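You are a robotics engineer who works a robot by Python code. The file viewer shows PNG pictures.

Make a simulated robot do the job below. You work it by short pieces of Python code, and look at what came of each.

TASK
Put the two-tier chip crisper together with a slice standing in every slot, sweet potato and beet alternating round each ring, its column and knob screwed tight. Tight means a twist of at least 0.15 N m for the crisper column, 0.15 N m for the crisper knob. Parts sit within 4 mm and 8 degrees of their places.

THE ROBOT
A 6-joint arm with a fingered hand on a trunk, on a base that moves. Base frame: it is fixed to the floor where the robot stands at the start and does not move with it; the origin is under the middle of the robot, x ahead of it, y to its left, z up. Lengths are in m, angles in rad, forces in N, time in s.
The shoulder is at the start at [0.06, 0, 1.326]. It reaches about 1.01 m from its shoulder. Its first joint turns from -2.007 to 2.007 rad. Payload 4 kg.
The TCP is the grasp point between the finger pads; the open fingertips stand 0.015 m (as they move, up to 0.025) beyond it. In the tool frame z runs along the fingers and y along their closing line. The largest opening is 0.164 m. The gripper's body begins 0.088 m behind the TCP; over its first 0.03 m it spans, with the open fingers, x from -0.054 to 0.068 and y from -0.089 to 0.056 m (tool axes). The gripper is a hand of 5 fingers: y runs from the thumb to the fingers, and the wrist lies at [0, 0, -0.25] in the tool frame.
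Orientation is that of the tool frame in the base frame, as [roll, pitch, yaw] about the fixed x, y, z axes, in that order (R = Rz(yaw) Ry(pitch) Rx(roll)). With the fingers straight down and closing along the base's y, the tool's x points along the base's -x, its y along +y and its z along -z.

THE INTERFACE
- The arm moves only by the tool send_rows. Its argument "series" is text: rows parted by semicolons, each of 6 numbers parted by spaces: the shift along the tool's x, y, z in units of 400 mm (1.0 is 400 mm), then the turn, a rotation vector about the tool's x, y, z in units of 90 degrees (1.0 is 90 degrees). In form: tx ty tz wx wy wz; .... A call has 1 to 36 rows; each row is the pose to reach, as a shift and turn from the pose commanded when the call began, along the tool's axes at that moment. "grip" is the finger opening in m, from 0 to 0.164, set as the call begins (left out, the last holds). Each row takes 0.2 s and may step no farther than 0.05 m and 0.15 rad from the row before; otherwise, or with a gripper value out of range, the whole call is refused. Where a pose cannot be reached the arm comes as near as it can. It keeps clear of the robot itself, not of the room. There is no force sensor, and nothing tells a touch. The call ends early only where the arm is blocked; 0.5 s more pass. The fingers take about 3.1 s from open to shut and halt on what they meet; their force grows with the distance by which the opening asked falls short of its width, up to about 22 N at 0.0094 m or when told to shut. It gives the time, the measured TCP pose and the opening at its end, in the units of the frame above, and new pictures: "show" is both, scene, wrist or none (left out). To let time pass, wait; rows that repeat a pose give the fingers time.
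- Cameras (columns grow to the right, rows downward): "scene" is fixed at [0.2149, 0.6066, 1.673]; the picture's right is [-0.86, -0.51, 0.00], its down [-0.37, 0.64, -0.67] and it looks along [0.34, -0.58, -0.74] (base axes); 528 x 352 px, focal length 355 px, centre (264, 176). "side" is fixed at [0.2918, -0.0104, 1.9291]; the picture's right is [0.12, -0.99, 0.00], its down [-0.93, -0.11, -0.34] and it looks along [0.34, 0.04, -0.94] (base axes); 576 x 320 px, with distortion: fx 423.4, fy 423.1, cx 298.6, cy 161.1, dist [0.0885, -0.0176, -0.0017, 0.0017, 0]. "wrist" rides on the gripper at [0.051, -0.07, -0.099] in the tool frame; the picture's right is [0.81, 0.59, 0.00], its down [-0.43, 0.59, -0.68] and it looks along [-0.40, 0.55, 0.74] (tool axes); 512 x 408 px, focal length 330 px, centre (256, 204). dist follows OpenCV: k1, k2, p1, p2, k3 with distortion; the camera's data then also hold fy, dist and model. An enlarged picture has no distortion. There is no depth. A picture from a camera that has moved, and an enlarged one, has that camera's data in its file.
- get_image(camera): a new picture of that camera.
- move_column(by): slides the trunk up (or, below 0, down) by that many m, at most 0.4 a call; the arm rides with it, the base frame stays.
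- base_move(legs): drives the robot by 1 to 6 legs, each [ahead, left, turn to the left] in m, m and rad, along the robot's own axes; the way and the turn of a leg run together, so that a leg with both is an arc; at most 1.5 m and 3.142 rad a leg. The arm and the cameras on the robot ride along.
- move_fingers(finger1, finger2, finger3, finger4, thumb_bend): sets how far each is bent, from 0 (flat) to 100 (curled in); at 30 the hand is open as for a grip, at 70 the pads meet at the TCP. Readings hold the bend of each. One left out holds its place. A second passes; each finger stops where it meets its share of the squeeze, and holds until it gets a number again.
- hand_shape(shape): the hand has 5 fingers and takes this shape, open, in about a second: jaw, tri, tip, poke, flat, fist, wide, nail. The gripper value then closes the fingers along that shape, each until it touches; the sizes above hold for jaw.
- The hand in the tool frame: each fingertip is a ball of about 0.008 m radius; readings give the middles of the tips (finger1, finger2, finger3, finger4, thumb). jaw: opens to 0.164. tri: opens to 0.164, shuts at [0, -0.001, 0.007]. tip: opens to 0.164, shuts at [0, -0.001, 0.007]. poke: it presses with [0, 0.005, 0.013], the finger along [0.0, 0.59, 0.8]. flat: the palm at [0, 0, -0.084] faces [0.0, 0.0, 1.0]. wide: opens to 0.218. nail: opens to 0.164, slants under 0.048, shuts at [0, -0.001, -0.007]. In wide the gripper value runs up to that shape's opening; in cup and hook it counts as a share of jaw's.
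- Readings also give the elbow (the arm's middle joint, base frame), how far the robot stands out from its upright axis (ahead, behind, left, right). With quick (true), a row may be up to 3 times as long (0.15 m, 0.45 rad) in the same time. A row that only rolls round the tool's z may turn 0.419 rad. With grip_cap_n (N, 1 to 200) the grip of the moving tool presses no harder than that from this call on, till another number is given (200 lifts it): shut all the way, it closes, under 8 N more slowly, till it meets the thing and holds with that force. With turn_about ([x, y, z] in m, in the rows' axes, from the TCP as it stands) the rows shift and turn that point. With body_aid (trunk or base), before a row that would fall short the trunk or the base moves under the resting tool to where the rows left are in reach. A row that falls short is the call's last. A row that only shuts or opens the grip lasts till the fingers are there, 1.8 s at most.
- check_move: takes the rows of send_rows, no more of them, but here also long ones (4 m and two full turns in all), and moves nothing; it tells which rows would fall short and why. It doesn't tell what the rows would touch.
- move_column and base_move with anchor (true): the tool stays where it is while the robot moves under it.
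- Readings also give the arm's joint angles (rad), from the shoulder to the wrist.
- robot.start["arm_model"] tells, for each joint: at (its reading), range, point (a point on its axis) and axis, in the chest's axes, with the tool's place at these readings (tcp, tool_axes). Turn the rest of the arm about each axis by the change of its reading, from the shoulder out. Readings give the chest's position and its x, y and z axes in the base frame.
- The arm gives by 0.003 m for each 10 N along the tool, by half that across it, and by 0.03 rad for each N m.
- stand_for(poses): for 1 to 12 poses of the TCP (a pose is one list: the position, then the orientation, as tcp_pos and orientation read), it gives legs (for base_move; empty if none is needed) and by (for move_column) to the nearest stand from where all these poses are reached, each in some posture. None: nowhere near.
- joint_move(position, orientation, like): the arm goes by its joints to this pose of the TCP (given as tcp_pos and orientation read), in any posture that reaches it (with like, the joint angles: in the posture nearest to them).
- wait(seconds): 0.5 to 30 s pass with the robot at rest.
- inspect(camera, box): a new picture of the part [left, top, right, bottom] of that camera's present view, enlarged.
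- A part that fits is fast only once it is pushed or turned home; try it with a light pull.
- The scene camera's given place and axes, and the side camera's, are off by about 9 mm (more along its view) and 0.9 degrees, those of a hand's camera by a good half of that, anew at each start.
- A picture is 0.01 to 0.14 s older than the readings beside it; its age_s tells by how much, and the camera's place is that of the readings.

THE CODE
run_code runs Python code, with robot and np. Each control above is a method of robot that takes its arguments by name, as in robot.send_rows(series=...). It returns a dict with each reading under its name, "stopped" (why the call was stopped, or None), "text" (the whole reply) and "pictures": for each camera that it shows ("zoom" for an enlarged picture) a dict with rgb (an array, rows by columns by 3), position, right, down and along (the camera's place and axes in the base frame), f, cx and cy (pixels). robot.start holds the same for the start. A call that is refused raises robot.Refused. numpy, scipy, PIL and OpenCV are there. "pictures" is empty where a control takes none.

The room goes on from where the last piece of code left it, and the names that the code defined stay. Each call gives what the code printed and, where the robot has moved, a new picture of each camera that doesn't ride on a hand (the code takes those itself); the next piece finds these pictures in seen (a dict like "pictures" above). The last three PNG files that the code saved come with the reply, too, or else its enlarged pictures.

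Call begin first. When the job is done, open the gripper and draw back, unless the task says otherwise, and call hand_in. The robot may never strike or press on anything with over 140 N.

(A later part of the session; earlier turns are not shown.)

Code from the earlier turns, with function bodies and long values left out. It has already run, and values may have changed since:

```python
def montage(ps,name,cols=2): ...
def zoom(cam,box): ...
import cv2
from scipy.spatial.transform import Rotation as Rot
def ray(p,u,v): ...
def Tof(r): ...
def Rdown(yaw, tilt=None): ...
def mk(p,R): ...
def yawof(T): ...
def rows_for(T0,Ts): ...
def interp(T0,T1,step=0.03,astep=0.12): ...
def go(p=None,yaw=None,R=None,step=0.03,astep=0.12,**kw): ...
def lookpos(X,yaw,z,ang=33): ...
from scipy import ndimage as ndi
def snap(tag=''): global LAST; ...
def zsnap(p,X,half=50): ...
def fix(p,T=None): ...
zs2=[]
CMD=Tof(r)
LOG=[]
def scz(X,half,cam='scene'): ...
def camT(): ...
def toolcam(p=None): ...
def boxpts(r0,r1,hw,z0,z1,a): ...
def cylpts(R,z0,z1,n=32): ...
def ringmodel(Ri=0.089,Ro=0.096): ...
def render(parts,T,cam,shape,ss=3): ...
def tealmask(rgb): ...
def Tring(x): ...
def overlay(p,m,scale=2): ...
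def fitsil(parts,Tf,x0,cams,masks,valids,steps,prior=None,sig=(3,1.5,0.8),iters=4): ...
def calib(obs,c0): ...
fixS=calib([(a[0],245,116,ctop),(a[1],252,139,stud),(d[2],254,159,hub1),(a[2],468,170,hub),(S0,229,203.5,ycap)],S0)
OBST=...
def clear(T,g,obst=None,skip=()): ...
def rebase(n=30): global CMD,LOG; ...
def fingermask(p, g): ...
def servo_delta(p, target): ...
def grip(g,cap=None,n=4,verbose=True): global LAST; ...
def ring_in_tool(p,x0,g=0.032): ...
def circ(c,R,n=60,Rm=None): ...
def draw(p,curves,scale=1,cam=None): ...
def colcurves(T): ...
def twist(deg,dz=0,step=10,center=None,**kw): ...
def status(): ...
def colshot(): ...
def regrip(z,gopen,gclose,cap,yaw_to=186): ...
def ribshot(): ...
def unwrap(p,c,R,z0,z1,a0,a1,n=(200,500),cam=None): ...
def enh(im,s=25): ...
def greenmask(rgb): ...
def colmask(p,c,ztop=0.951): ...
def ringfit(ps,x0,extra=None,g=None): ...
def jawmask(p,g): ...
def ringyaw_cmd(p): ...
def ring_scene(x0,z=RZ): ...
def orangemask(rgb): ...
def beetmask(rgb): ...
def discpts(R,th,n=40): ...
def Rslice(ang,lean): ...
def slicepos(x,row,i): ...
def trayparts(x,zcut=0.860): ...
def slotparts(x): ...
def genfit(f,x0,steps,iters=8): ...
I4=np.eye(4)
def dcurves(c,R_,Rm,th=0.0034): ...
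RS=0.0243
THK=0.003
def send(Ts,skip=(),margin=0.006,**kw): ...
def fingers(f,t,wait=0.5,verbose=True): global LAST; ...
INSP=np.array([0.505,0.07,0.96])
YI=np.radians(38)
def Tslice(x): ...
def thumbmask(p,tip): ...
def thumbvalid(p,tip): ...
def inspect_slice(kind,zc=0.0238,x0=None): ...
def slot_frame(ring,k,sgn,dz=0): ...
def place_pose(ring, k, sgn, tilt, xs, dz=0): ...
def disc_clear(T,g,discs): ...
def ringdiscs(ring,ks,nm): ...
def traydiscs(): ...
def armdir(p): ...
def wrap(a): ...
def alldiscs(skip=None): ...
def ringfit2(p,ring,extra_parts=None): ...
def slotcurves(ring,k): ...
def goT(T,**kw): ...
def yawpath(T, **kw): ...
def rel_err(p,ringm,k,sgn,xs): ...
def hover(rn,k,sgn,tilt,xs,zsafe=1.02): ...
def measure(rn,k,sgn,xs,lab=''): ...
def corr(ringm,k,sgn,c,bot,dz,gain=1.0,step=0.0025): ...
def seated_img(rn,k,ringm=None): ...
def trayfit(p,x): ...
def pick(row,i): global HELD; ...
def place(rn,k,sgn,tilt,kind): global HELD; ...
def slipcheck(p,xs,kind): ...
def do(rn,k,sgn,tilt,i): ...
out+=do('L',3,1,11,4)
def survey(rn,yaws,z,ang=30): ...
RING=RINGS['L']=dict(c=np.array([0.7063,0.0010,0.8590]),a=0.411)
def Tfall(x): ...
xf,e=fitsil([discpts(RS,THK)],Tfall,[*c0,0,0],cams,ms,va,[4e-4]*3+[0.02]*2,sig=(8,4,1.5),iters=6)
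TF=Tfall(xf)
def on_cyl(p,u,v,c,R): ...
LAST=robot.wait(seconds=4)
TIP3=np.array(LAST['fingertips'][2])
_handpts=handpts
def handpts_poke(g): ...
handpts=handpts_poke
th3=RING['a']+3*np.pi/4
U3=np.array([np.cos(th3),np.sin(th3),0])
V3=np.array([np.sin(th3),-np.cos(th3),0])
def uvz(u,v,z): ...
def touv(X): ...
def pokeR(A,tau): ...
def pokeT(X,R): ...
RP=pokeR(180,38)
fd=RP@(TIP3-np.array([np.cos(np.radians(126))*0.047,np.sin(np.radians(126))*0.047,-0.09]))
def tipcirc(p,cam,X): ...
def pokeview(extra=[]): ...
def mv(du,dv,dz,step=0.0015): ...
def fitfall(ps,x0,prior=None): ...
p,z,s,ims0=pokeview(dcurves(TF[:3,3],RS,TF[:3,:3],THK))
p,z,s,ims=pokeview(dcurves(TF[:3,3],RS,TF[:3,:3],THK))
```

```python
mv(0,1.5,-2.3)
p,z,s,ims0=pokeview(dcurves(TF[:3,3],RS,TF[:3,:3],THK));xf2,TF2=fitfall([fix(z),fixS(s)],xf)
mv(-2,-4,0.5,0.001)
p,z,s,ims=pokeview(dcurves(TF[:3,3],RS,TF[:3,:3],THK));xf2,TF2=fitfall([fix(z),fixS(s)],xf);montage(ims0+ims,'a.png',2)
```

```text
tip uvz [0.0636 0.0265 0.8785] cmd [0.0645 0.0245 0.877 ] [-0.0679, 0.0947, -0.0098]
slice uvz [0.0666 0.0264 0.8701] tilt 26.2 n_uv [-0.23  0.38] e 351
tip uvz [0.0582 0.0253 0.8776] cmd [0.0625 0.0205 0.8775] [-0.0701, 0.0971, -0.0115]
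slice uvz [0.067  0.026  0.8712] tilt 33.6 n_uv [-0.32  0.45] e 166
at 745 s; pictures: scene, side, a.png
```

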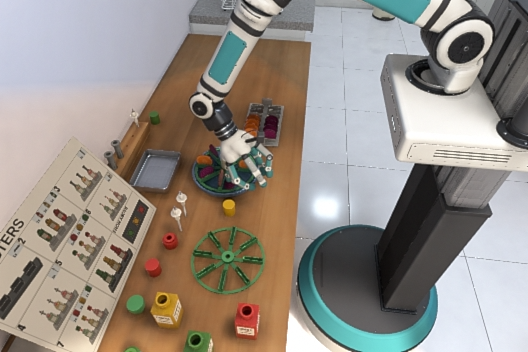

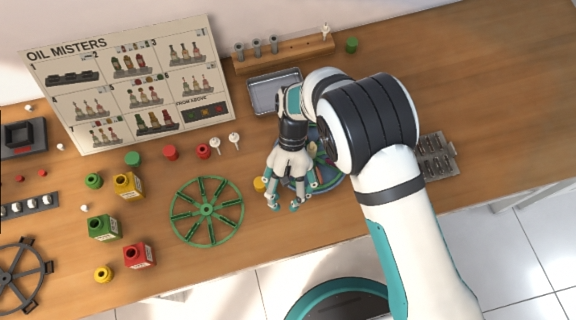

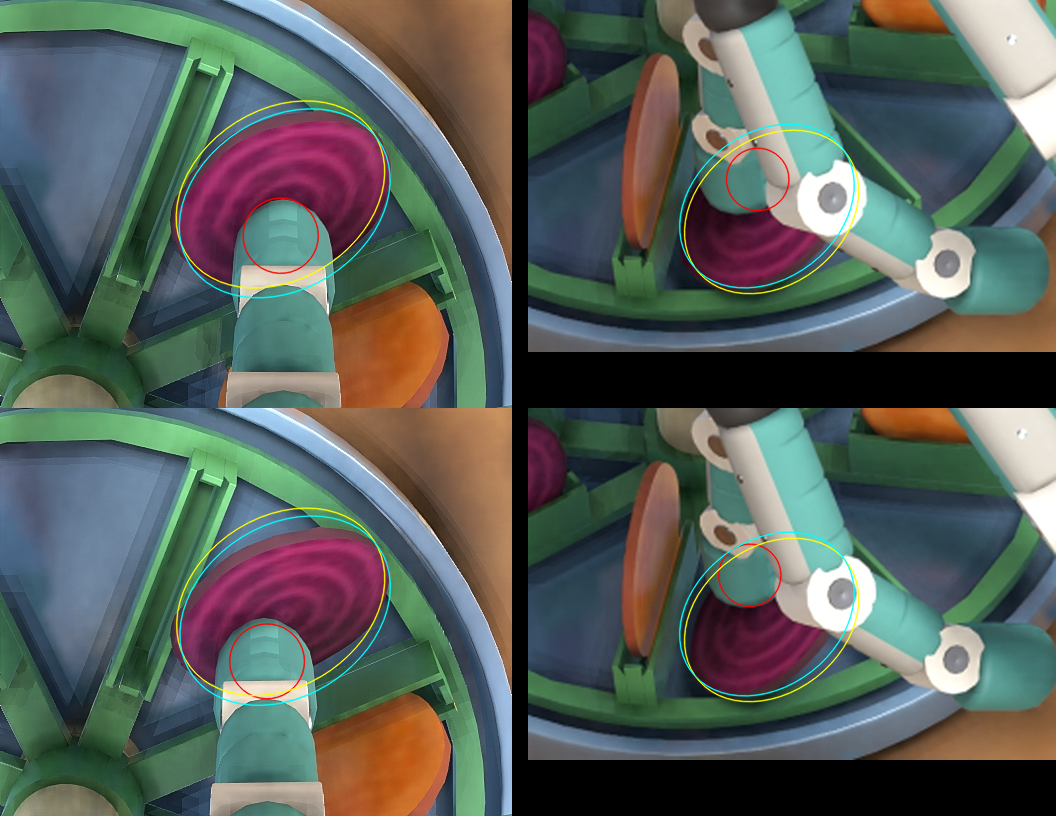

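```python
def fitview(x0):
    p,z,s,_=pokeview();x,T=fitfall([fix(z),fixS(s)],x0)
    X=(p['T']@np.r_[LAST['fingertips'][2],1])[:3];cv=dcurves(T[:3,3],RS,T[:3,:3],THK)
    return x,T,[draw(z,[tipcirc(z,fix(z),X)]+cv),draw(s,[tipcirc(s,fixS(s),X)]+cv,1,fixS(s))]
mv(-0.5,5.5,0.5,0.001);mv(-1,6,-2.5,0.001)
xf2,TF2,ims=fitview(xf2)
mv(0,0.5,-3,0.001)
xf2,TF2,ims2=fitview(xf2);montage(ims+ims2,'a.png',2)
```

```text
tip uvz [0.0595 0.0338 0.874 ] cmd [0.061  0.032  0.8755] [-0.0691, 0.0955, -0.0108]
slice uvz [0.0619 0.0255 0.8673] tilt 34.1 n_uv [-0.23  0.51] e 298
tip uvz [0.0613 0.0338 0.8717] cmd [0.061  0.0325 0.8725] [-0.0683, 0.094, -0.0096]
slice uvz [0.0631 0.0245 0.8678] tilt 32.6 n_uv [-0.13  0.52] e 349
at 751 s; pictures: scene, side, a.png
```

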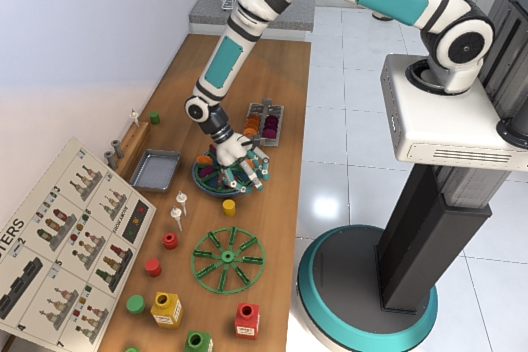

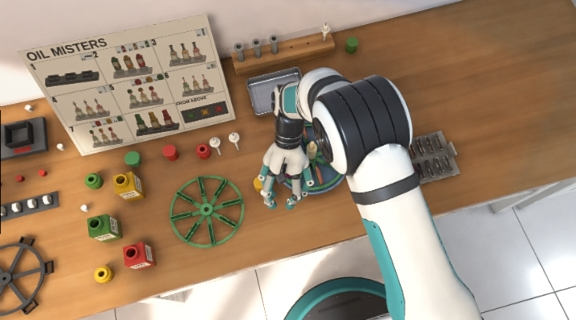

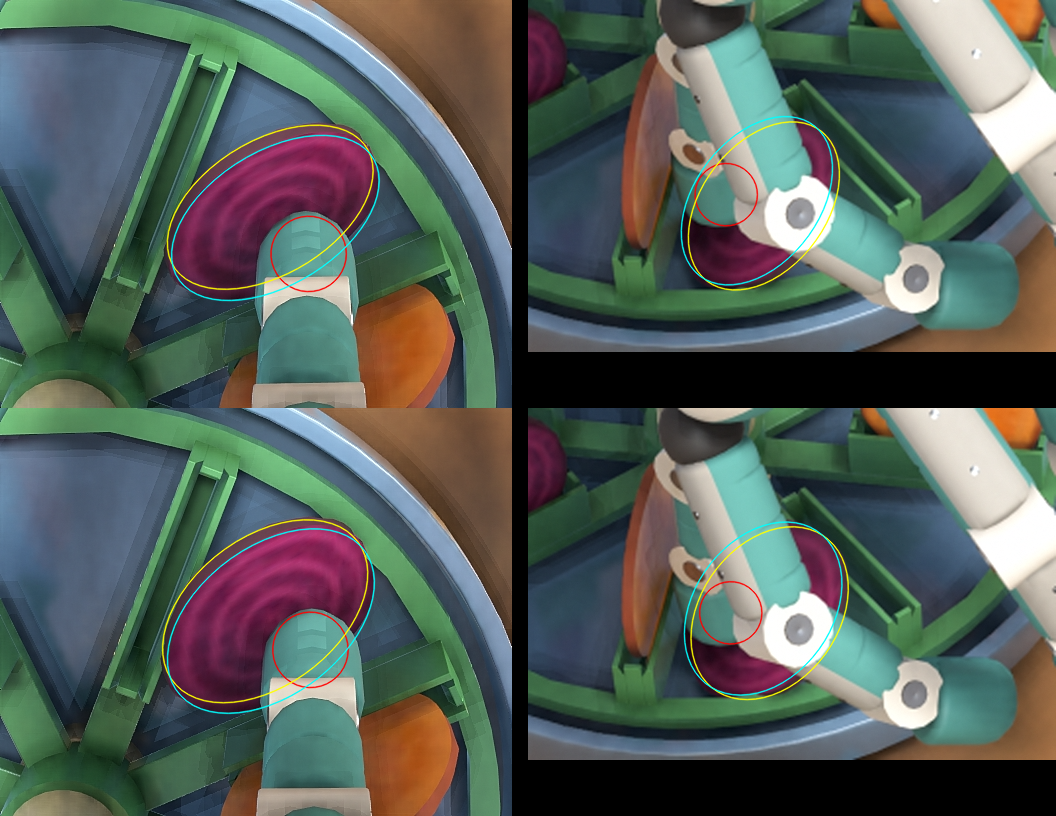

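```python
mv(-0.5,-2,-1.5,0.001);mv(-1,-4,0,0.001)
xf2,TF2,ims=fitview(xf2)
mv(-0.5,-4,-0.5,0.001)
xf2,TF2,ims2=fitview(xf2);montage(ims+ims2,'a.png',2)
```

```text
tip uvz [0.0602 0.0287 0.8711] cmd [0.0595 0.0265 0.871 ] [-0.0679, 0.0941, -0.0096]
slice uvz [0.0613 0.0165 0.869 ] tilt 38.7 n_uv [-0.01  0.62] e 247
tip uvz [0.0588 0.0237 0.8712] cmd [0.059  0.0225 0.8705] [-0.0683, 0.0935, -0.0102]
slice uvz [0.0611 0.012  0.8713] tilt 46.6 n_uv [-0.01  0.73] e 187
at 756 s; pictures: scene, side, a.png
```

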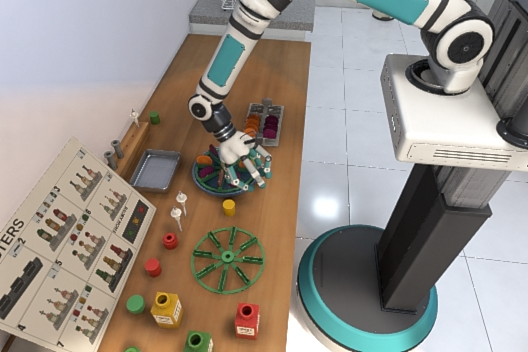

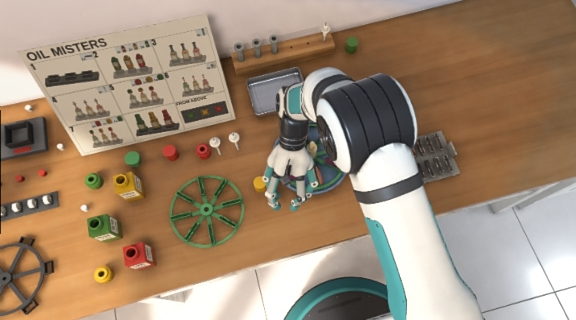

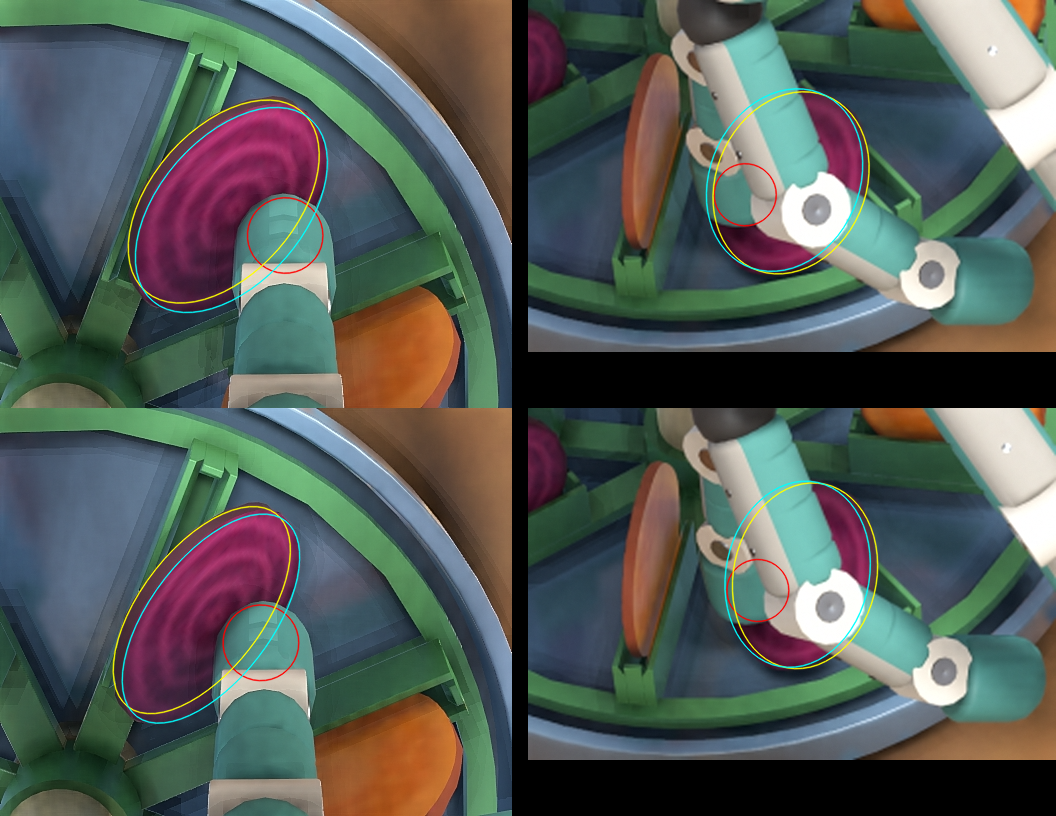

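```python
mv(0,-2.5,-1.2,0.0008)
xf2,TF2,ims=fitview(xf2)
mv(0,-2,-1.5,0.0008)
xf2,TF2,ims2=fitview(xf2);montage(ims+ims2,'a.png',2)
```

```text
tip uvz [0.0594 0.0225 0.867 ] cmd [0.059  0.02   0.8693] [-0.0681, 0.0947, -0.0093]
slice uvz [0.0614 0.0082 0.8722] tilt 57.0 n_uv [-0.01  0.84] e 422
tip uvz [0.0596 0.0189 0.8686] cmd [0.059  0.018  0.8678] [-0.0682, 0.0924, -0.01]
slice uvz [0.0655 0.0059 0.8746] tilt 73.4 n_uv [-0.11  0.95] e 1424
at 760 s; pictures: scene, side, a.png
```

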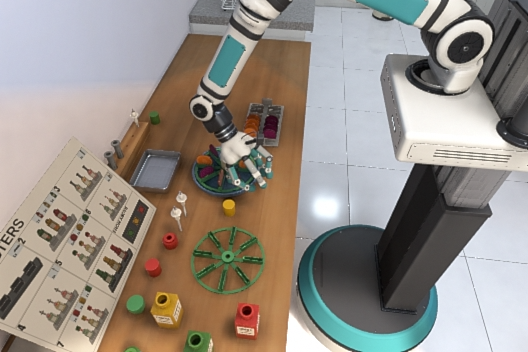

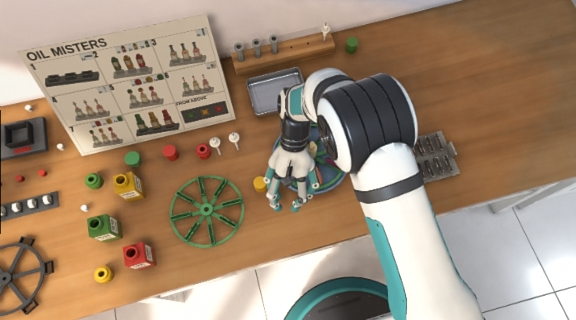

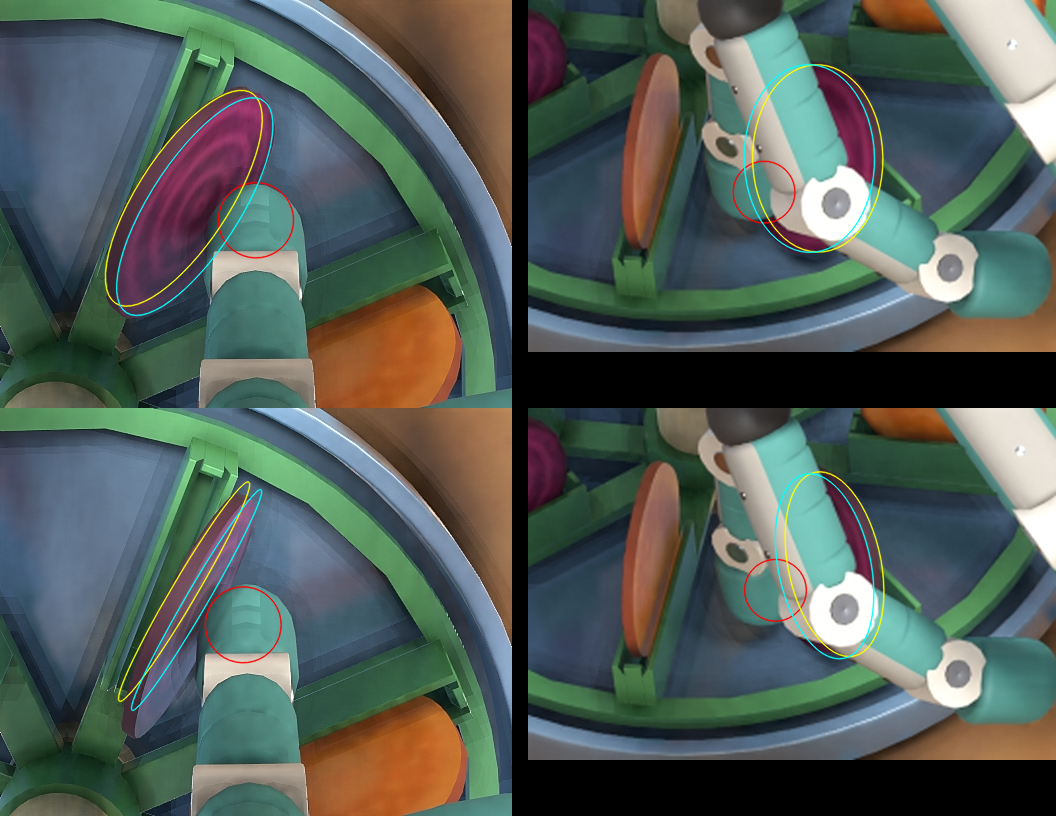

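```python
mv(0,-0.8,0,0.0008);p,z,s,ims=pokeview()
mv(0,5,1,0.001);p,z,s,ims2=pokeview()
mv(0,2,45,0.006);mv(0,0,70,0.02)
s1=zoom('scene',[211,165,255,195])
yawpath(mk([0.6,0.03,1.05],Rdown(np.radians(60))),verbose=False)
robot.hand_shape(shape='tri');robot.send_rows(series='0 0 0 0 0 0',grip=0.14);LAST=robot.wait(seconds=4);handpts=_handpts;GAPM=0.14
fv=[]
for yd in (130,20,-30):
    y=np.radians(yd);yawpath(mk(lookpos(uvz(0.06,0.006,0.875),y,1.0,30),Rdown(y)),verbose=False);p=snap();fv.append(fix(zsnap(p,uvz(0.06,0.006,0.875),60)))
montage([ims[0],ims2[0],s1]+fv,'a.png',3)
```

```text
tip uvz [0.057  0.0184 0.8666] cmd [0.059  0.0172 0.8678] [-0.069, 0.095, -0.0109]
tip uvz [0.0566 0.0243 0.8692] cmd [0.059  0.0222 0.8688] [-0.069, 0.095, -0.0109]
at 784 s; pictures: scene, side, a.png
```

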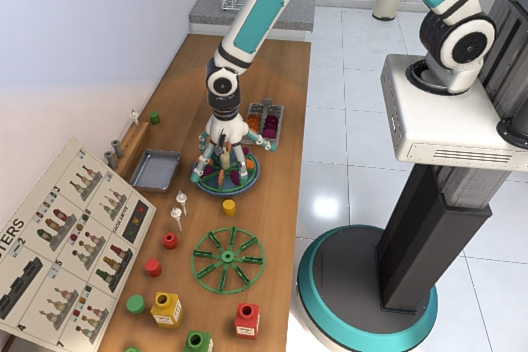

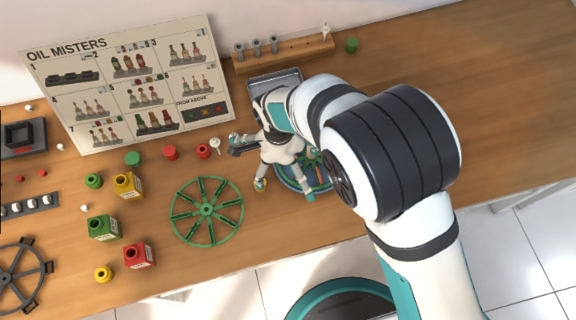

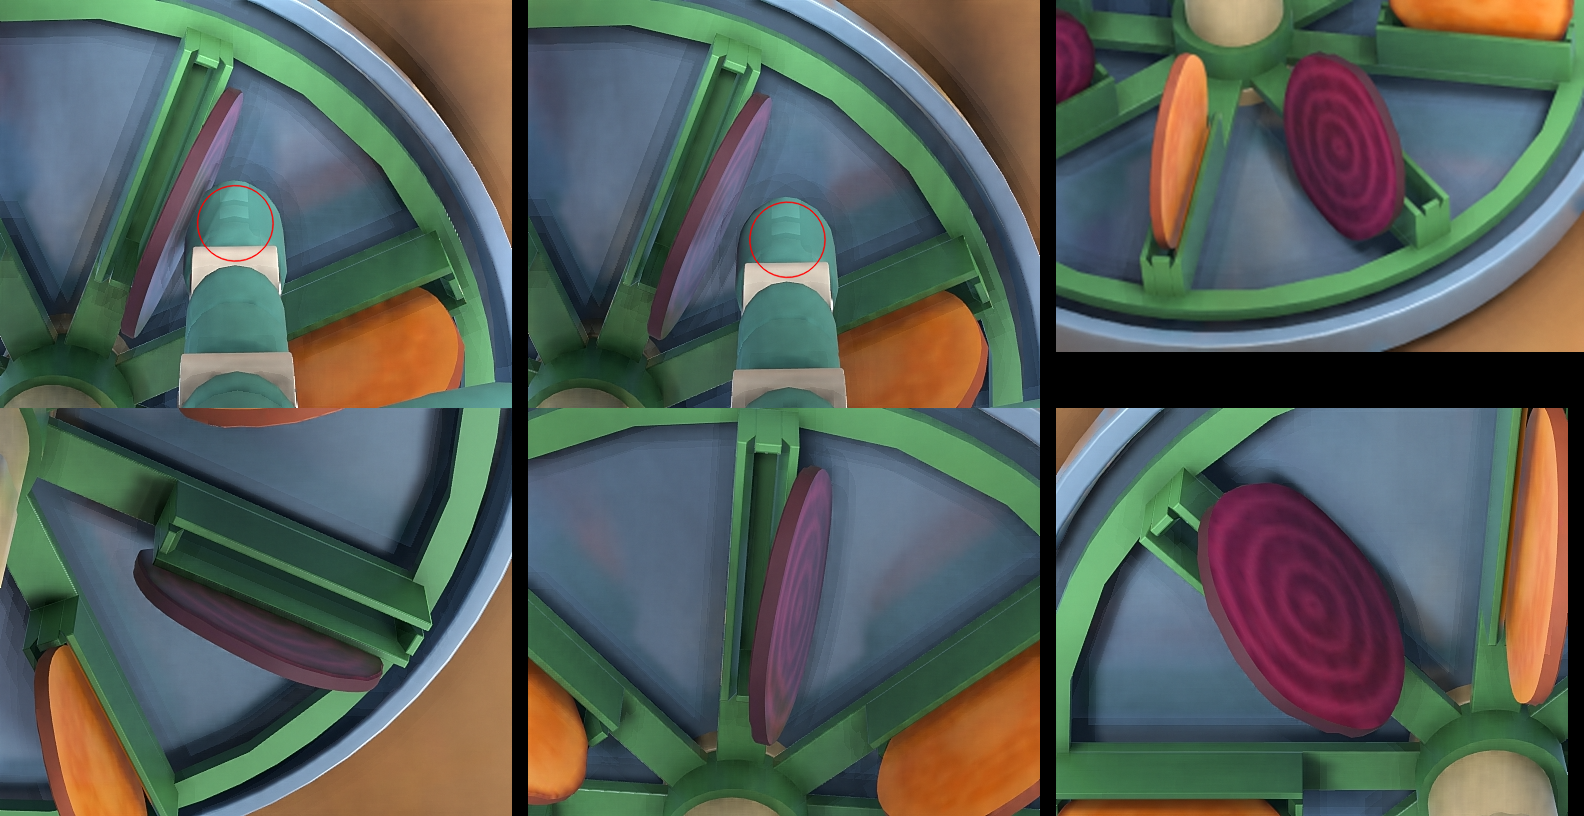

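```python
def Tlean(x):  # centre, lean about u, yaw
    R=np.stack([U3,-V3,[0,0,-1.]],1)
    return mk(x[:3],R@Rot.from_euler('z',x[4]).as_matrix()@Rot.from_euler('x',x[3]).as_matrix())
print(np.linalg.det(Tlean([0,0,0,0,0])[:3,:3]))
cams=[fv[1],fv[2],fixS(s1)];ms=[beetmask(c['rgb']) for c in cams]
x0=[*uvz(0.061,0.0065,0.8745),0.3,0]
va=[(render([discpts(RS+0.005,0.02)],Tlean(x0),c,c['rgb'].shape[:2],1)>0.5).astype(np.float32) for c in cams];va[2]*=0.5
xl,e=fitsil([discpts(RS,THK)],Tlean,x0,cams,ms,va,[4e-4]*3+[0.02]*2,sig=(10,5,2),iters=6);TL=Tlean(xl);print(touv(xl[:3]),np.degrees(xl[3:]),e)
montage([draw(c,dcurves(TL[:3,3],RS,TL[:3,:3],THK),1,c) for c in [fv[0]]+cams],'a.png',2)
OBST['ring1']=(0.5273,0.2534,0.097,0.859)
for ln in (5,9,13):
  for tl in (10,14,18,22):
    T=TL@mk([0,0,0],Rot.from_euler('y',-np.radians(tl)).as_matrix())@np.linalg.inv(Tslice([0,-0.016*np.tan(np.radians(ln))-0.001,0.0232,np.radians(ln),0]))
    X=handpts(0.016);zmin=np.min((X[:28,:3]@T[:3,:3].T+T[:3,3])[:,2]-X[:28,3])
    print(ln,tl,disc_clear(T,0.016,alldiscs()),clear(T,0.016),'spare low %.3f'%zmin)
```

```text
-1.0
[0.0618 0.0067 0.8767] [13.6107 -0.4397] 1271.143310546875
5 10 ('L4', 0.0032) ('col', 0.0051) spare low 0.884
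5 14 ('L4', 0.0053) ('col', 0.0062) spare low 0.877
5 18 ('L4', 0.0074) ('col', 0.0077) spare low 0.869
5 22 ('L4', 0.0096) ('col', 0.0088) spare low 0.861
9 10 ('L4', 0.0055) ('col', 0.0076) spare low 0.882
9 14 ('L4', 0.0075) ('col', 0.0085) spare low 0.874
9 18 ('L4', 0.0096) ('col', 0.0091) spare low 0.867
9 22 ('L4', 0.0118) ('col', 0.01) spare low 0.859
13 10 ('L4', 0.0079) ('col', 0.0104) spare low 0.880
13 14 ('L4', 0.0099) ('col', 0.0107) spare low 0.872
13 18 ('L4', 0.012) ('col', 0.0109) spare low 0.865
13 22 ('L4', 0.0141) ('col', 0.0115) spare low 0.857
at 784 s; pictures: a.png
```

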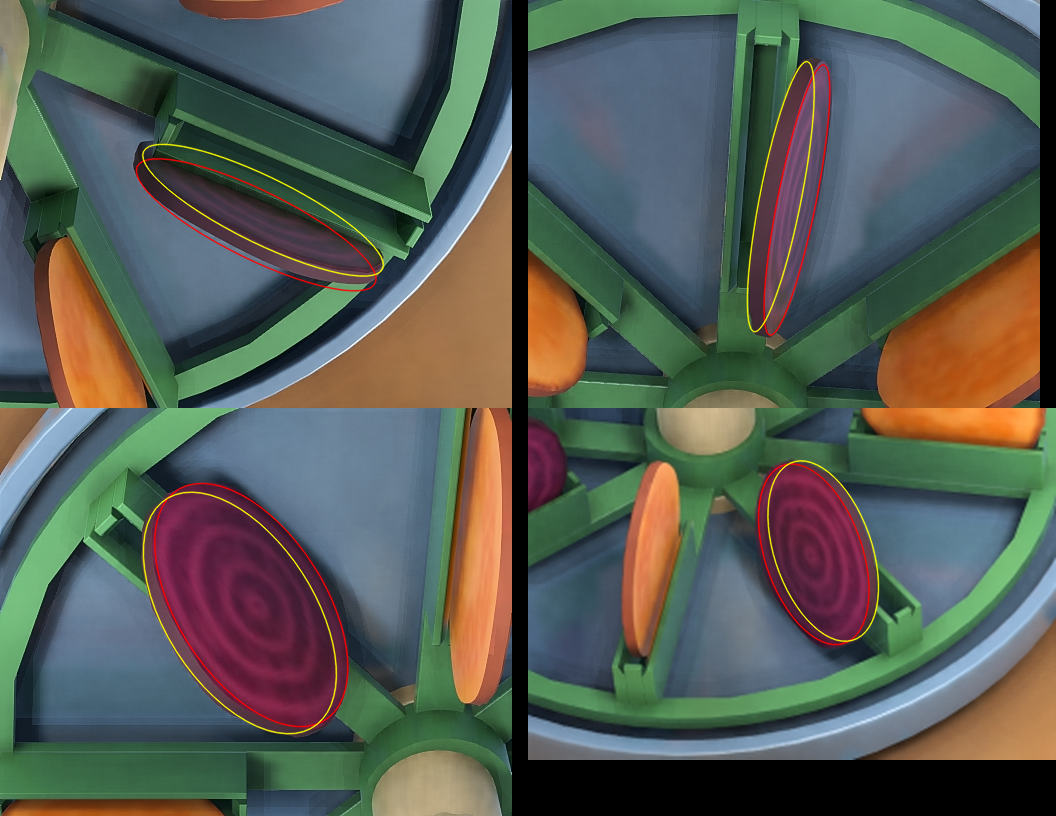

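```python
nrm=TL[:3,1];dn=TL[:3,2]
def Sfall(sgn):
    x=sgn*TL[:3,0];return mk(TL[:3,3],np.stack([x,np.cross(dn,x),dn],1))
for sgn in (1,-1):
 for ln in (0,7):
  for tl in (10,14,18):
    T=Sfall(sgn)@mk([0,0,0],Rot.from_euler('y',-sgn*np.radians(tl)).as_matrix())@np.linalg.inv(Tslice([0,-0.016*np.tan(np.radians(ln))-0.0005,0.0232,np.radians(ln),0]))
    X=handpts(0.016);zmin=np.min((X[:28,:3]@T[:3,:3].T+T[:3,3])[:,2]-X[:28,3])
    print(sgn,ln,tl,'rel %.0f'%np.degrees(wrap(yawof(T)-armdir(T[:3,3]))),disc_clear(T,0.016,alldiscs()),clear(T,0.016),'spare low %.3f'%zmin)
montage(out,'a.png',3)
```

```text
1 0 10 rel 37 ('L6', -0.0021) ('col', 0.0219) spare low 0.870
1 0 14 rel 37 ('L6', 0.0051) ('col', 0.0232) spare low 0.862
1 0 18 rel 37 ('L6', 0.0127) ('col', 0.0248) spare low 0.854
1 7 10 rel 38 ('L6', -0.0068) ('colb', 0.026) spare low 0.866
1 7 14 rel 39 ('L6', 0.0004) ('colb', 0.0277) spare low 0.858
1 7 18 rel 39 ('L6', 0.008) ('col', 0.0293) spare low 0.850
-1 0 10 rel -143 ('L4', -0.0) ('col', 0.0031) spare low 0.887
-1 0 14 rel -143 ('L4', 0.0019) ('col', 0.0044) spare low 0.879
-1 0 18 rel -143 ('L4', 0.004) ('col', 0.0062) spare low 0.871
-1 7 10 rel -144 ('L4', 0.0047) ('col', 0.0067) spare low 0.883
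-1 7 14 rel -145 ('L4', 0.0067) ('col', 0.0077) spare low 0.876
-1 7 18 rel -145 ('L4', 0.0088) ('col', 0.0087) spare low 0.868
at 784 s; pictures: a.png
```

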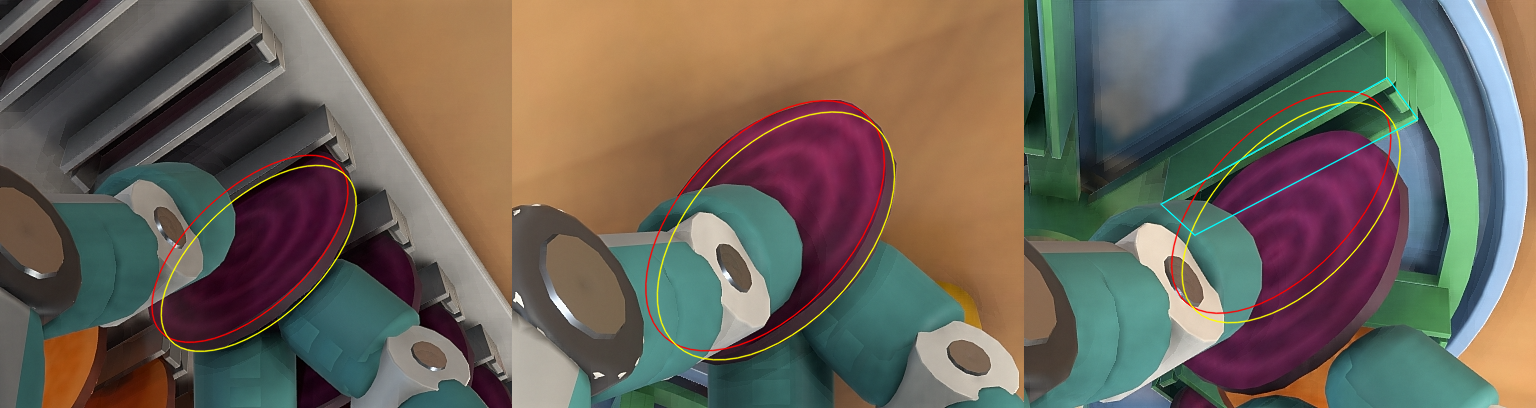

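```python
sgn=-1;XN=[0,-0.016*np.tan(np.radians(7))-0.0003,0.0228,np.radians(7),0]
TG=Sfall(sgn)@mk([0,0,0],Rot.from_euler('y',-sgn*np.radians(14)).as_matrix())@np.linalg.inv(Tslice(XN))
go([CMD[0,3],CMD[1,3],1.04],verbose=False)
fingers(66.5,65,0.5,False);LAST=robot.wait(seconds=5);print(LAST['fingertips']);GAPM=0.016
U=TG.copy();U[:3,3]-=dn*0.03;U2=U.copy();U2[2,3]=1.04
for s_ in np.linspace(0,1,6):
    T=U.copy();T[2,3]+=s_*0.06;print(disc_clear(T,0.016,alldiscs()),clear(T,0.016))
yawpath(U2,verbose=False);goT(U,step=0.012,margin=0.004)
U=TG.copy();U[:3,3]-=dn*0.013;goT(U,step=0.004,margin=0.004)
def fit_lean_now():
    p=snap();z=zoom('wrist',[150,45,370,220]);z['T']=p['T'];c=fix(z);m=beetmask(z['rgb'])
    v=thumbvalid(z,LAST['fingertips'][4])&(render([discpts(RS+0.004,0.012)],TL,c,m.shape,1)>0.5)
    P=discpts(RS,THK)@TL[:3,:3].T+TL[:3,3]
    d,e=fitsil([P],lambda d:mk(d,np.eye(3)),[0,0,0],[c],[m],[v.astype(np.float32)],[3e-4]*3,prior=[0.0003,0.0003,0.00005],sig=(5,2))
    Tt=np.linalg.inv(p['T'])@mk(TL[:3,3]+d,TL[:3,:3]);print('off',d*1e3,'centre in tool',Tt[:3,3]*1e3)
    return p,d,draw(z,dcurves(TL[:3,3]+d,RS,TL[:3,:3],THK))
p,d,im=fit_lean_now();print('want',(np.linalg.inv(CMD)@TL)[:3,3]*1e3)
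montage([im,zoom('scene',[205,158,261,196])],'a.png',2)
```

```text
[[0.114, -0.0372, -0.0115], [0.0101, 0.014, 0.0073], [-0.0101, 0.015, 0.0071], [-0.1137, -0.0374, -0.0113], [-0.0001, -0.0199, 0.0063]]
('L4', 0.0188) ('col', 0.0257)
('L4', 0.026) ('col', 0.0356)
('L4', 0.0347) ('colb', 0.0418)
('L4', 0.0446) ('col', 0.0437)
('L4', 0.0553) ('col', 0.0462)
('L4', 0.0663) ('col', 0.051)
Traceback (most recent call last):
  File "code59", line 23, in goT
    def goT(T,**kw): return go(T[:3,3],R=T[:3,:3],**kw)
                            ~~^^^^^^^^^^^^^^^^^^^^^^^^^
  File "code8", line 48, in go
    return send(interp(CMD,T,step,astep),**kw)
  File "code53", line 9, in send
    return _send(Ts,**kw)
  File "code18", line 12, in send
    if 'every row is in reach' not in c['text']: raise RuntimeError('unreachable: '+c['text'])
                                                 ^^^^^^^^^^^^^^^^^^^^^^^^^^^^^^^^^^^^^^^^^^^^^
RuntimeError: unreachable: would fall short: row 2, 3, 4, 5, 6, 7, 8, 9, 10 (row 2: joint 6 at its end (1 is at the shoulder); short by 0.013 m and 0.017 rad; another posture of the arm reaches the last pose; with body_aid the robot looks for a place from which the rows are in reach)
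fingertips at the last pose, as now bent (base frame): [[0.753, 0.007, 0.971], [0.647, 0.004, 0.922], [0.629, 0.013, 0.918], [0.554, 0.101, 0.916], [0.651, 0.038, 0.923]]
at 795 s; pictures: scene, side
```

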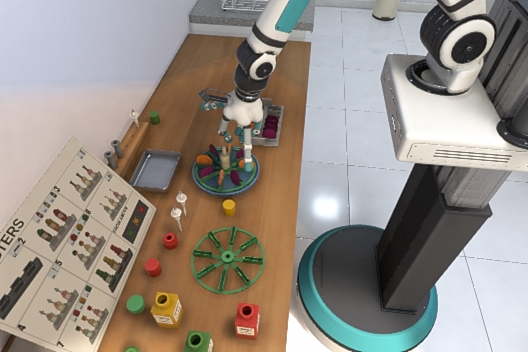

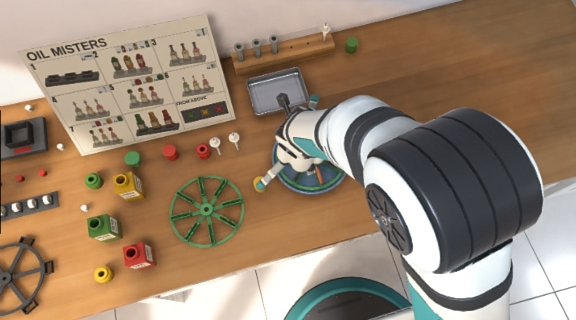

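```python
print(LAST['joint angles'])
yawpath(mk([0.64,0.02,1.06],Rdown(np.radians(-60))),verbose=False)
r=robot.move_column(by=-0.12,anchor=True);print(r['text'])
def resync():
    global CMD,LOG,LAST
    LAST=robot.wait(seconds=0.5);CMD=Tof(LAST);LOG=[];P0=CMD[:3,3].copy();y0=yawof(CMD)
    for dx,dy,dz,dyaw in [(0.02,0,0.02,0.2),(-0.02,0.02,0.0,-0.2),(0,-0.02,0.03,0.1),(0.02,0.02,0,-0.1),(-0.02,-0.02,0.02,0.15),(0.02,-0.02,0.01,-0.15),(-0.02,0.02,0.03,0),(0,0,0,0)]:
        go(P0+[dx,dy,dz],y0+dyaw,verbose=False)
    rebase(8)
resync()
yawpath(U2,verbose=True)
print(robot.check_move(series=rows_for(CMD,interp(CMD,TG,0.02)))['text'])
```

```text
[-0.185, 0.478, 0.0, 2.171, -0.459, 0.297, 3.025]
time_s: 799.4
tcp_pos: [0.6403, 0.0206, 1.0604]
orientation: [-3.141, -0.003, 0.527]
finger_gap: 0.1028
shape: fingers
bend: [0.0, 66.0, 66.0, 0.0, 65.0]
fingertips: [[0.114, -0.0372, -0.0115], [0.0101, 0.014, 0.0073], [-0.0099, 0.013, 0.0058], [-0.1137, -0.0374, -0.0113], [-0.0001, -0.0199, 0.0063]]
joint angles: [-0.119, 0.283, 0.0, 1.963, 0.002, 0.894, 1.578]
elbow: [0.3461, -0.1558, 1.5309]
trunk travel left (down, up): [-0.734, 0.256]
robot x, y, heading: [0.1764, -0.2453, 0.415]
stands out: [0.657, 0.333, 0.308, 0.308]
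chest position: [0.1752, -0.2459, 1.2068]
chest axes: [[0.9145, 0.4045, -0.0012], [-0.4045, 0.9145, -0.001], [0.0007, 0.0014, 1.0]]
rebase [-1.6478  2.1188 -4.5012] [-0.2292 -0.5476 -0.175 ]
at [0.6419 0.0213 1.0396] yaw -113.6 res mm [ 0.2  0.4 -0.4] mrad [ 0.8 -3.3  0.2] gap 0.1028 q [-0.192, 0.204, 0.0, 2.164, -0.269, 0.559, 2.817]
every row is in reach
fingertips at the last pose, as now bent (base frame): [[0.756, 0.014, 0.942], [0.65, 0.011, 0.893], [0.632, 0.02, 0.889], [0.557, 0.108, 0.887], [0.654, 0.045, 0.894]]
at 811 s; pictures: scene, side
```

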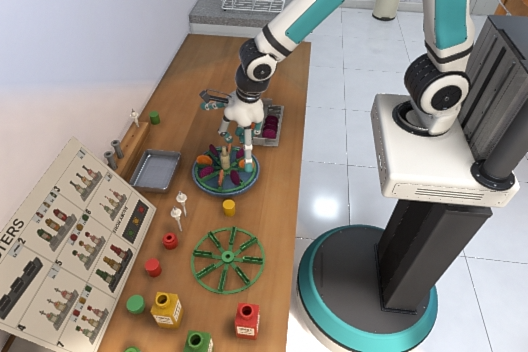

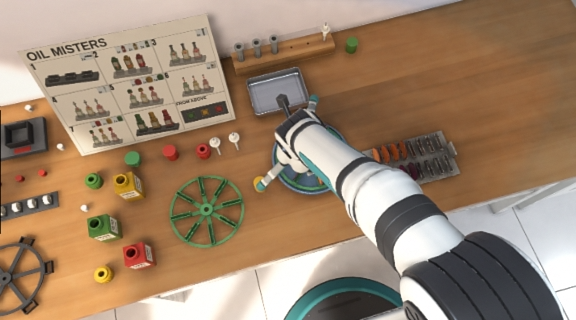

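```python
goT(U,step=0.012,margin=0.004)
U=TG.copy();U[:3,3]-=dn*0.013;goT(U,step=0.004,margin=0.004)
def fit_lean_now():
    p=snap();z=zoom('wrist',[150,45,370,220]);z['T']=p['T'];c=fix(z);m=beetmask(z['rgb'])
    v=thumbvalid(z,LAST['fingertips'][4])&(render([discpts(RS+0.004,0.012)],TL,c,m.shape,1)>0.5)
    P=discpts(RS,THK)@TL[:3,:3].T+TL[:3,3]
    d,e=fitsil([P],lambda d:mk(d,np.eye(3)),[0,0,0],[c],[m],[v.astype(np.float32)],[3e-4]*3,prior=[0.0003,0.0003,0.00005],sig=(5,2))
    Tt=np.linalg.inv(p['T'])@mk(TL[:3,3]+d,TL[:3,:3]);print('off',d*1e3,'centre in tool',Tt[:3,3]*1e3)
    return p,d,draw(z,dcurves(TL[:3,3]+d,RS,TL[:3,:3],THK)),Tt[:3,3]
p,d,im,ct_=fit_lean_now();print('want',(np.linalg.inv(CMD)@TL)[:3,3]*1e3,LAST['fingertips'])
montage([im,zoom('scene',[205,158,261,196])],'a.png',2)
```

```text
at [0.6425 0.0217 0.9292] yaw -113.6 res mm [0.8 0.8 1.6] mrad [3.7 9.7 4.5] gap 0.1028 q [-0.187, 0.463, 0.0, 2.171, -0.438, 0.314, 3.002]
at [0.644  0.0251 0.9118] yaw -113.6 res mm [0.8 0.4 0.8] mrad [ 8.9 16.1  3. ] gap 0.1028 q [-0.185, 0.508, 0.0, 2.154, -0.45, 0.288, 3.018]
off [-0.0741  0.8727  0.019 ] centre in tool [-4.1876 -3.8744 35.9567]
want [-3.145  -3.8018 35.3198] [[0.114, -0.0372, -0.0115], [0.0101, 0.014, 0.0073], [-0.0099, 0.013, 0.0058], [-0.1137, -0.0374, -0.0113], [-0.0001, -0.0199, 0.0063]]
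at 816 s; pictures: scene, side, a.png
```

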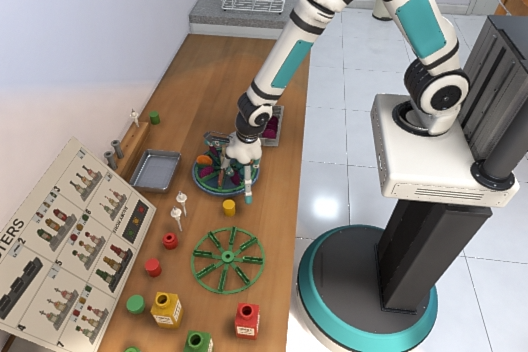

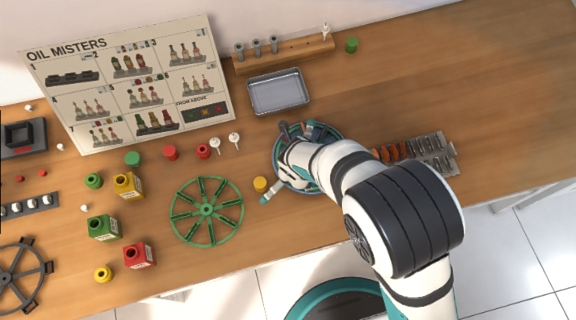

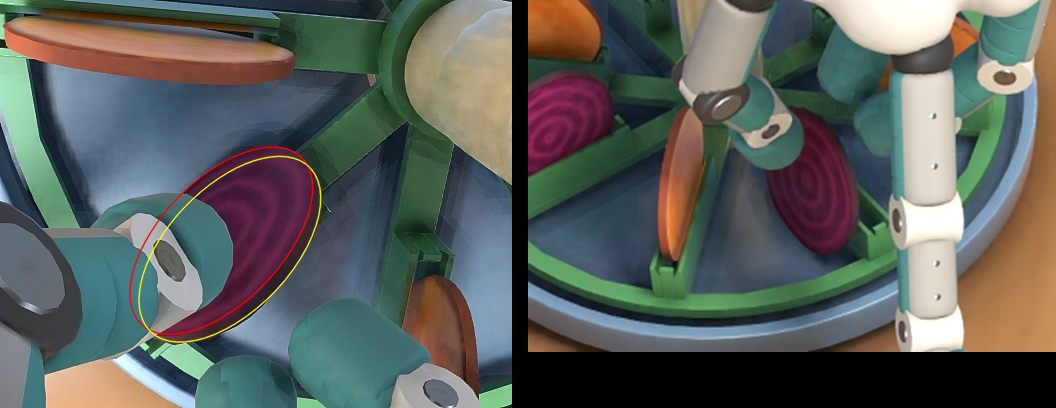

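```python
TG2=TG.copy();TG2[:3,:3]=Rot.from_euler('z',np.radians(2.0)).as_matrix()@TG[:3,:3]
TG2[:3,3]+=CMD[:3,:3]@np.array([-0.0007,0,0.0007])
goT(TG2,step=0.003,margin=0.003)
p,d,im,ct_=fit_lean_now()
assert abs(ct_[1]+0.0023)<0.002
fingers(67.5,67.5,0.5,False);fingers(70,71,1.0)
pa=snap();za=zoom('wrist',[150,45,370,220])
go(CMD[:3,3]-dn*0.012,step=0.003,margin=0.003,verbose=False)
pb=snap();zb=zoom('wrist',[150,45,370,220])
montage([im,za,zb,zoom('scene',[205,158,261,196])],'a.png',2)
```

```text
at [0.6457 0.0291 0.8995] yaw -111.6 res mm [1.8 1.3 1.9] mrad [ 2.5 17.8  6.7] gap 0.1028 q [-0.19, 0.545, 0.0, 2.14, -0.475, 0.265, 3.009]
off [0.3791 1.2926 0.0541] centre in tool [ 0.083  -1.5702 22.7869]
tips [[0.0073, 0.0085, 0.0084], [-0.0065, 0.0087, 0.0079], [-0.0004, -0.0071, 0.0065]] [0.0, 67.0, 68.0, 0.0, 70.0]
at 824 s; pictures: scene, side, a.png
```

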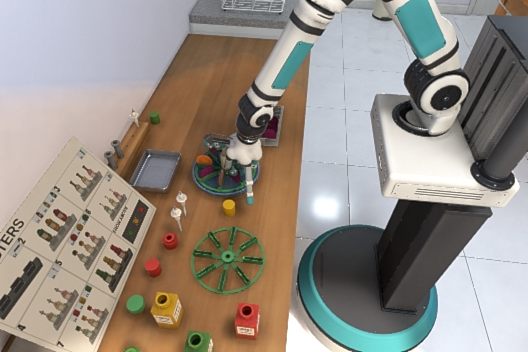

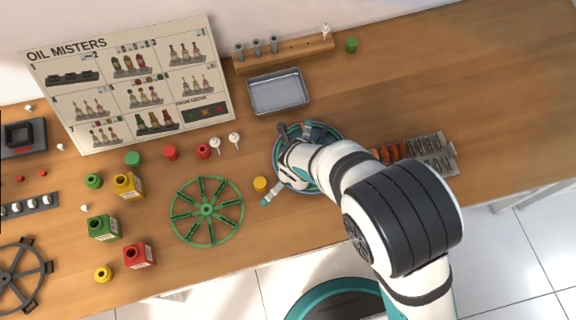

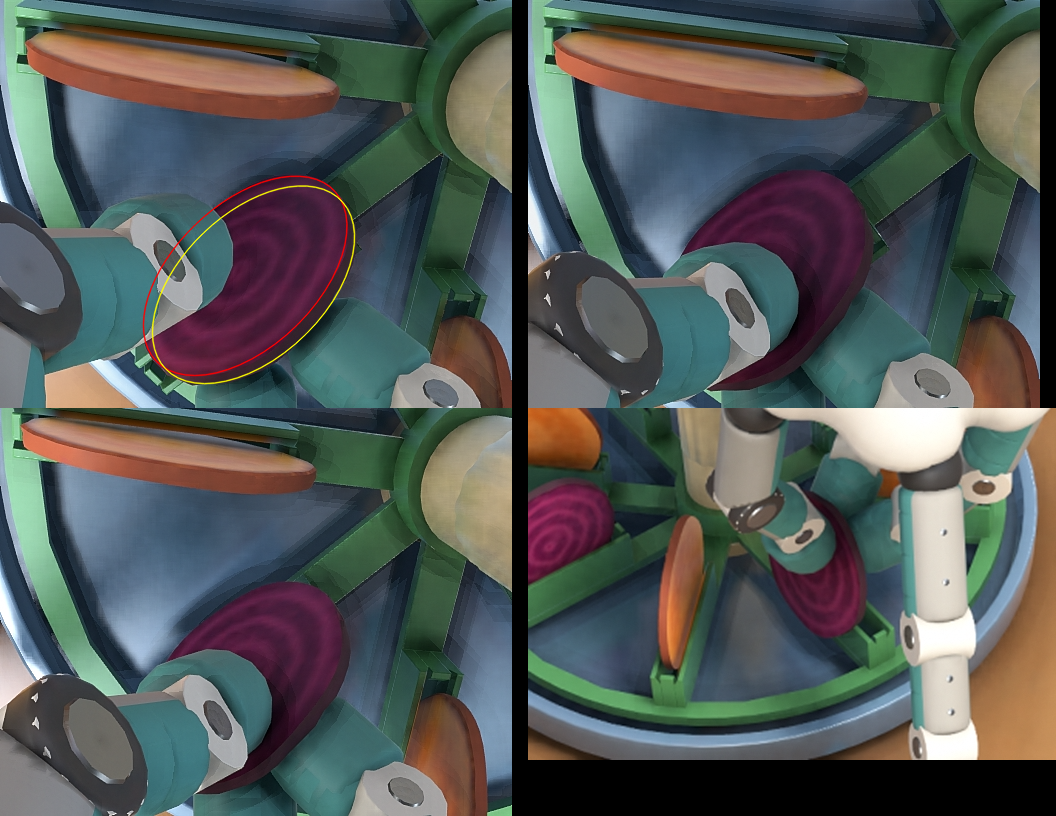

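```python
go(CMD[:3,3]-dn*0.025,step=0.005,margin=0.003,verbose=False)
go([CMD[0,3],CMD[1,3],1.02],step=0.015,verbose=False);GAPM=0.014
yawpath(mk([INSP[0],INSP[1],1.02],Rdown(YI)),verbose=False);go(INSP,YI)
xs,ims,mm=inspect_slice(1,0.0232);HELD=xs
ZB=[150,45,370,220]
def xs_pert(xs,d):  # d: lean about the pinch, slip along z, slip along x
    T=Tslice(xs);pin=np.array([xs[0],xs[1]+np.tan(xs[3])*(xs[2]-0.0072),0.0072])
    c=pin+Rot.from_euler('x',d[0]).as_matrix()@(T[:3,3]-pin+T[:3,2]*d[1]+T[:3,0]*d[2])
    return np.r_[c,xs[3]+d[0],xs[4]]
def refit_hand(z,xs,kind,hide=None,d0=(0,0,0)):
    cw=toolcam(z);m=cv2.morphologyEx(slicemask(z['rgb'],kind),cv2.MORPH_CLOSE,np.ones((5,5)))
    T=Tslice(xs);v=thumbvalid(z,LAST['fingertips'][4])&(render([discpts(RS+0.005,0.012)],T,cw,m.shape,1)>0.5)
    if hide is not None: v&=~hide
    inner=ndi.binary_erosion(render([discpts(RS,THK)],T,cw,m.shape,1)>0.5,iterations=14);m=np.maximum(m,inner)
    d,e=fitsil([discpts(RS,THK)],lambda d:Tslice(xs_pert(xs,d)),d0,[cw],[m],[v.astype(np.float32)],[0.01,3e-4,3e-4],prior=[0.02,0.0002,0.0002],sig=(4,1.5))
    return d,e,m,v
def slicemask(rgb,kind):
    im=rgb.astype(np.float32);r,g,b=im[...,0],im[...,1],im[...,2]
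    if kind==1: return np.clip(((r-g)/(r+15)-0.06)/0.08,0,1)*np.clip(((b-g)/(r+15)+0.02)/0.06,0,1)
    return orangemask(rgb)
z=zoom('wrist',ZB);D0_,e,m,v=refit_hand(z,xs,1);print(np.degrees(D0_[0]),D0_[1:]*1e3,e)
montage(ims+[np.repeat((255*(0.7*m+0.3)*v).astype(np.uint8)[...,None],3,2)],'a.png',3)
```

```text
at [0.5045 0.0682 0.9588] yaw 38.0 res mm [-0.5 -1.8 -1.2] mrad [-0.   3.3  1. ] gap 0.1048 q [-0.396, 0.321, 0.0, 2.246, 0.005, 0.576, 0.145]
slice c mm [-0.9 -1.6 23. ] lean 7.9 yaw 0.1 deg off [-3.2 -2. ] pinch y 0.6 vs 1.5 err 344
0.60586578854223 [-0.1761 -0.0203] 100.77863311767578
at 835 s; pictures: scene, side, a.png
```

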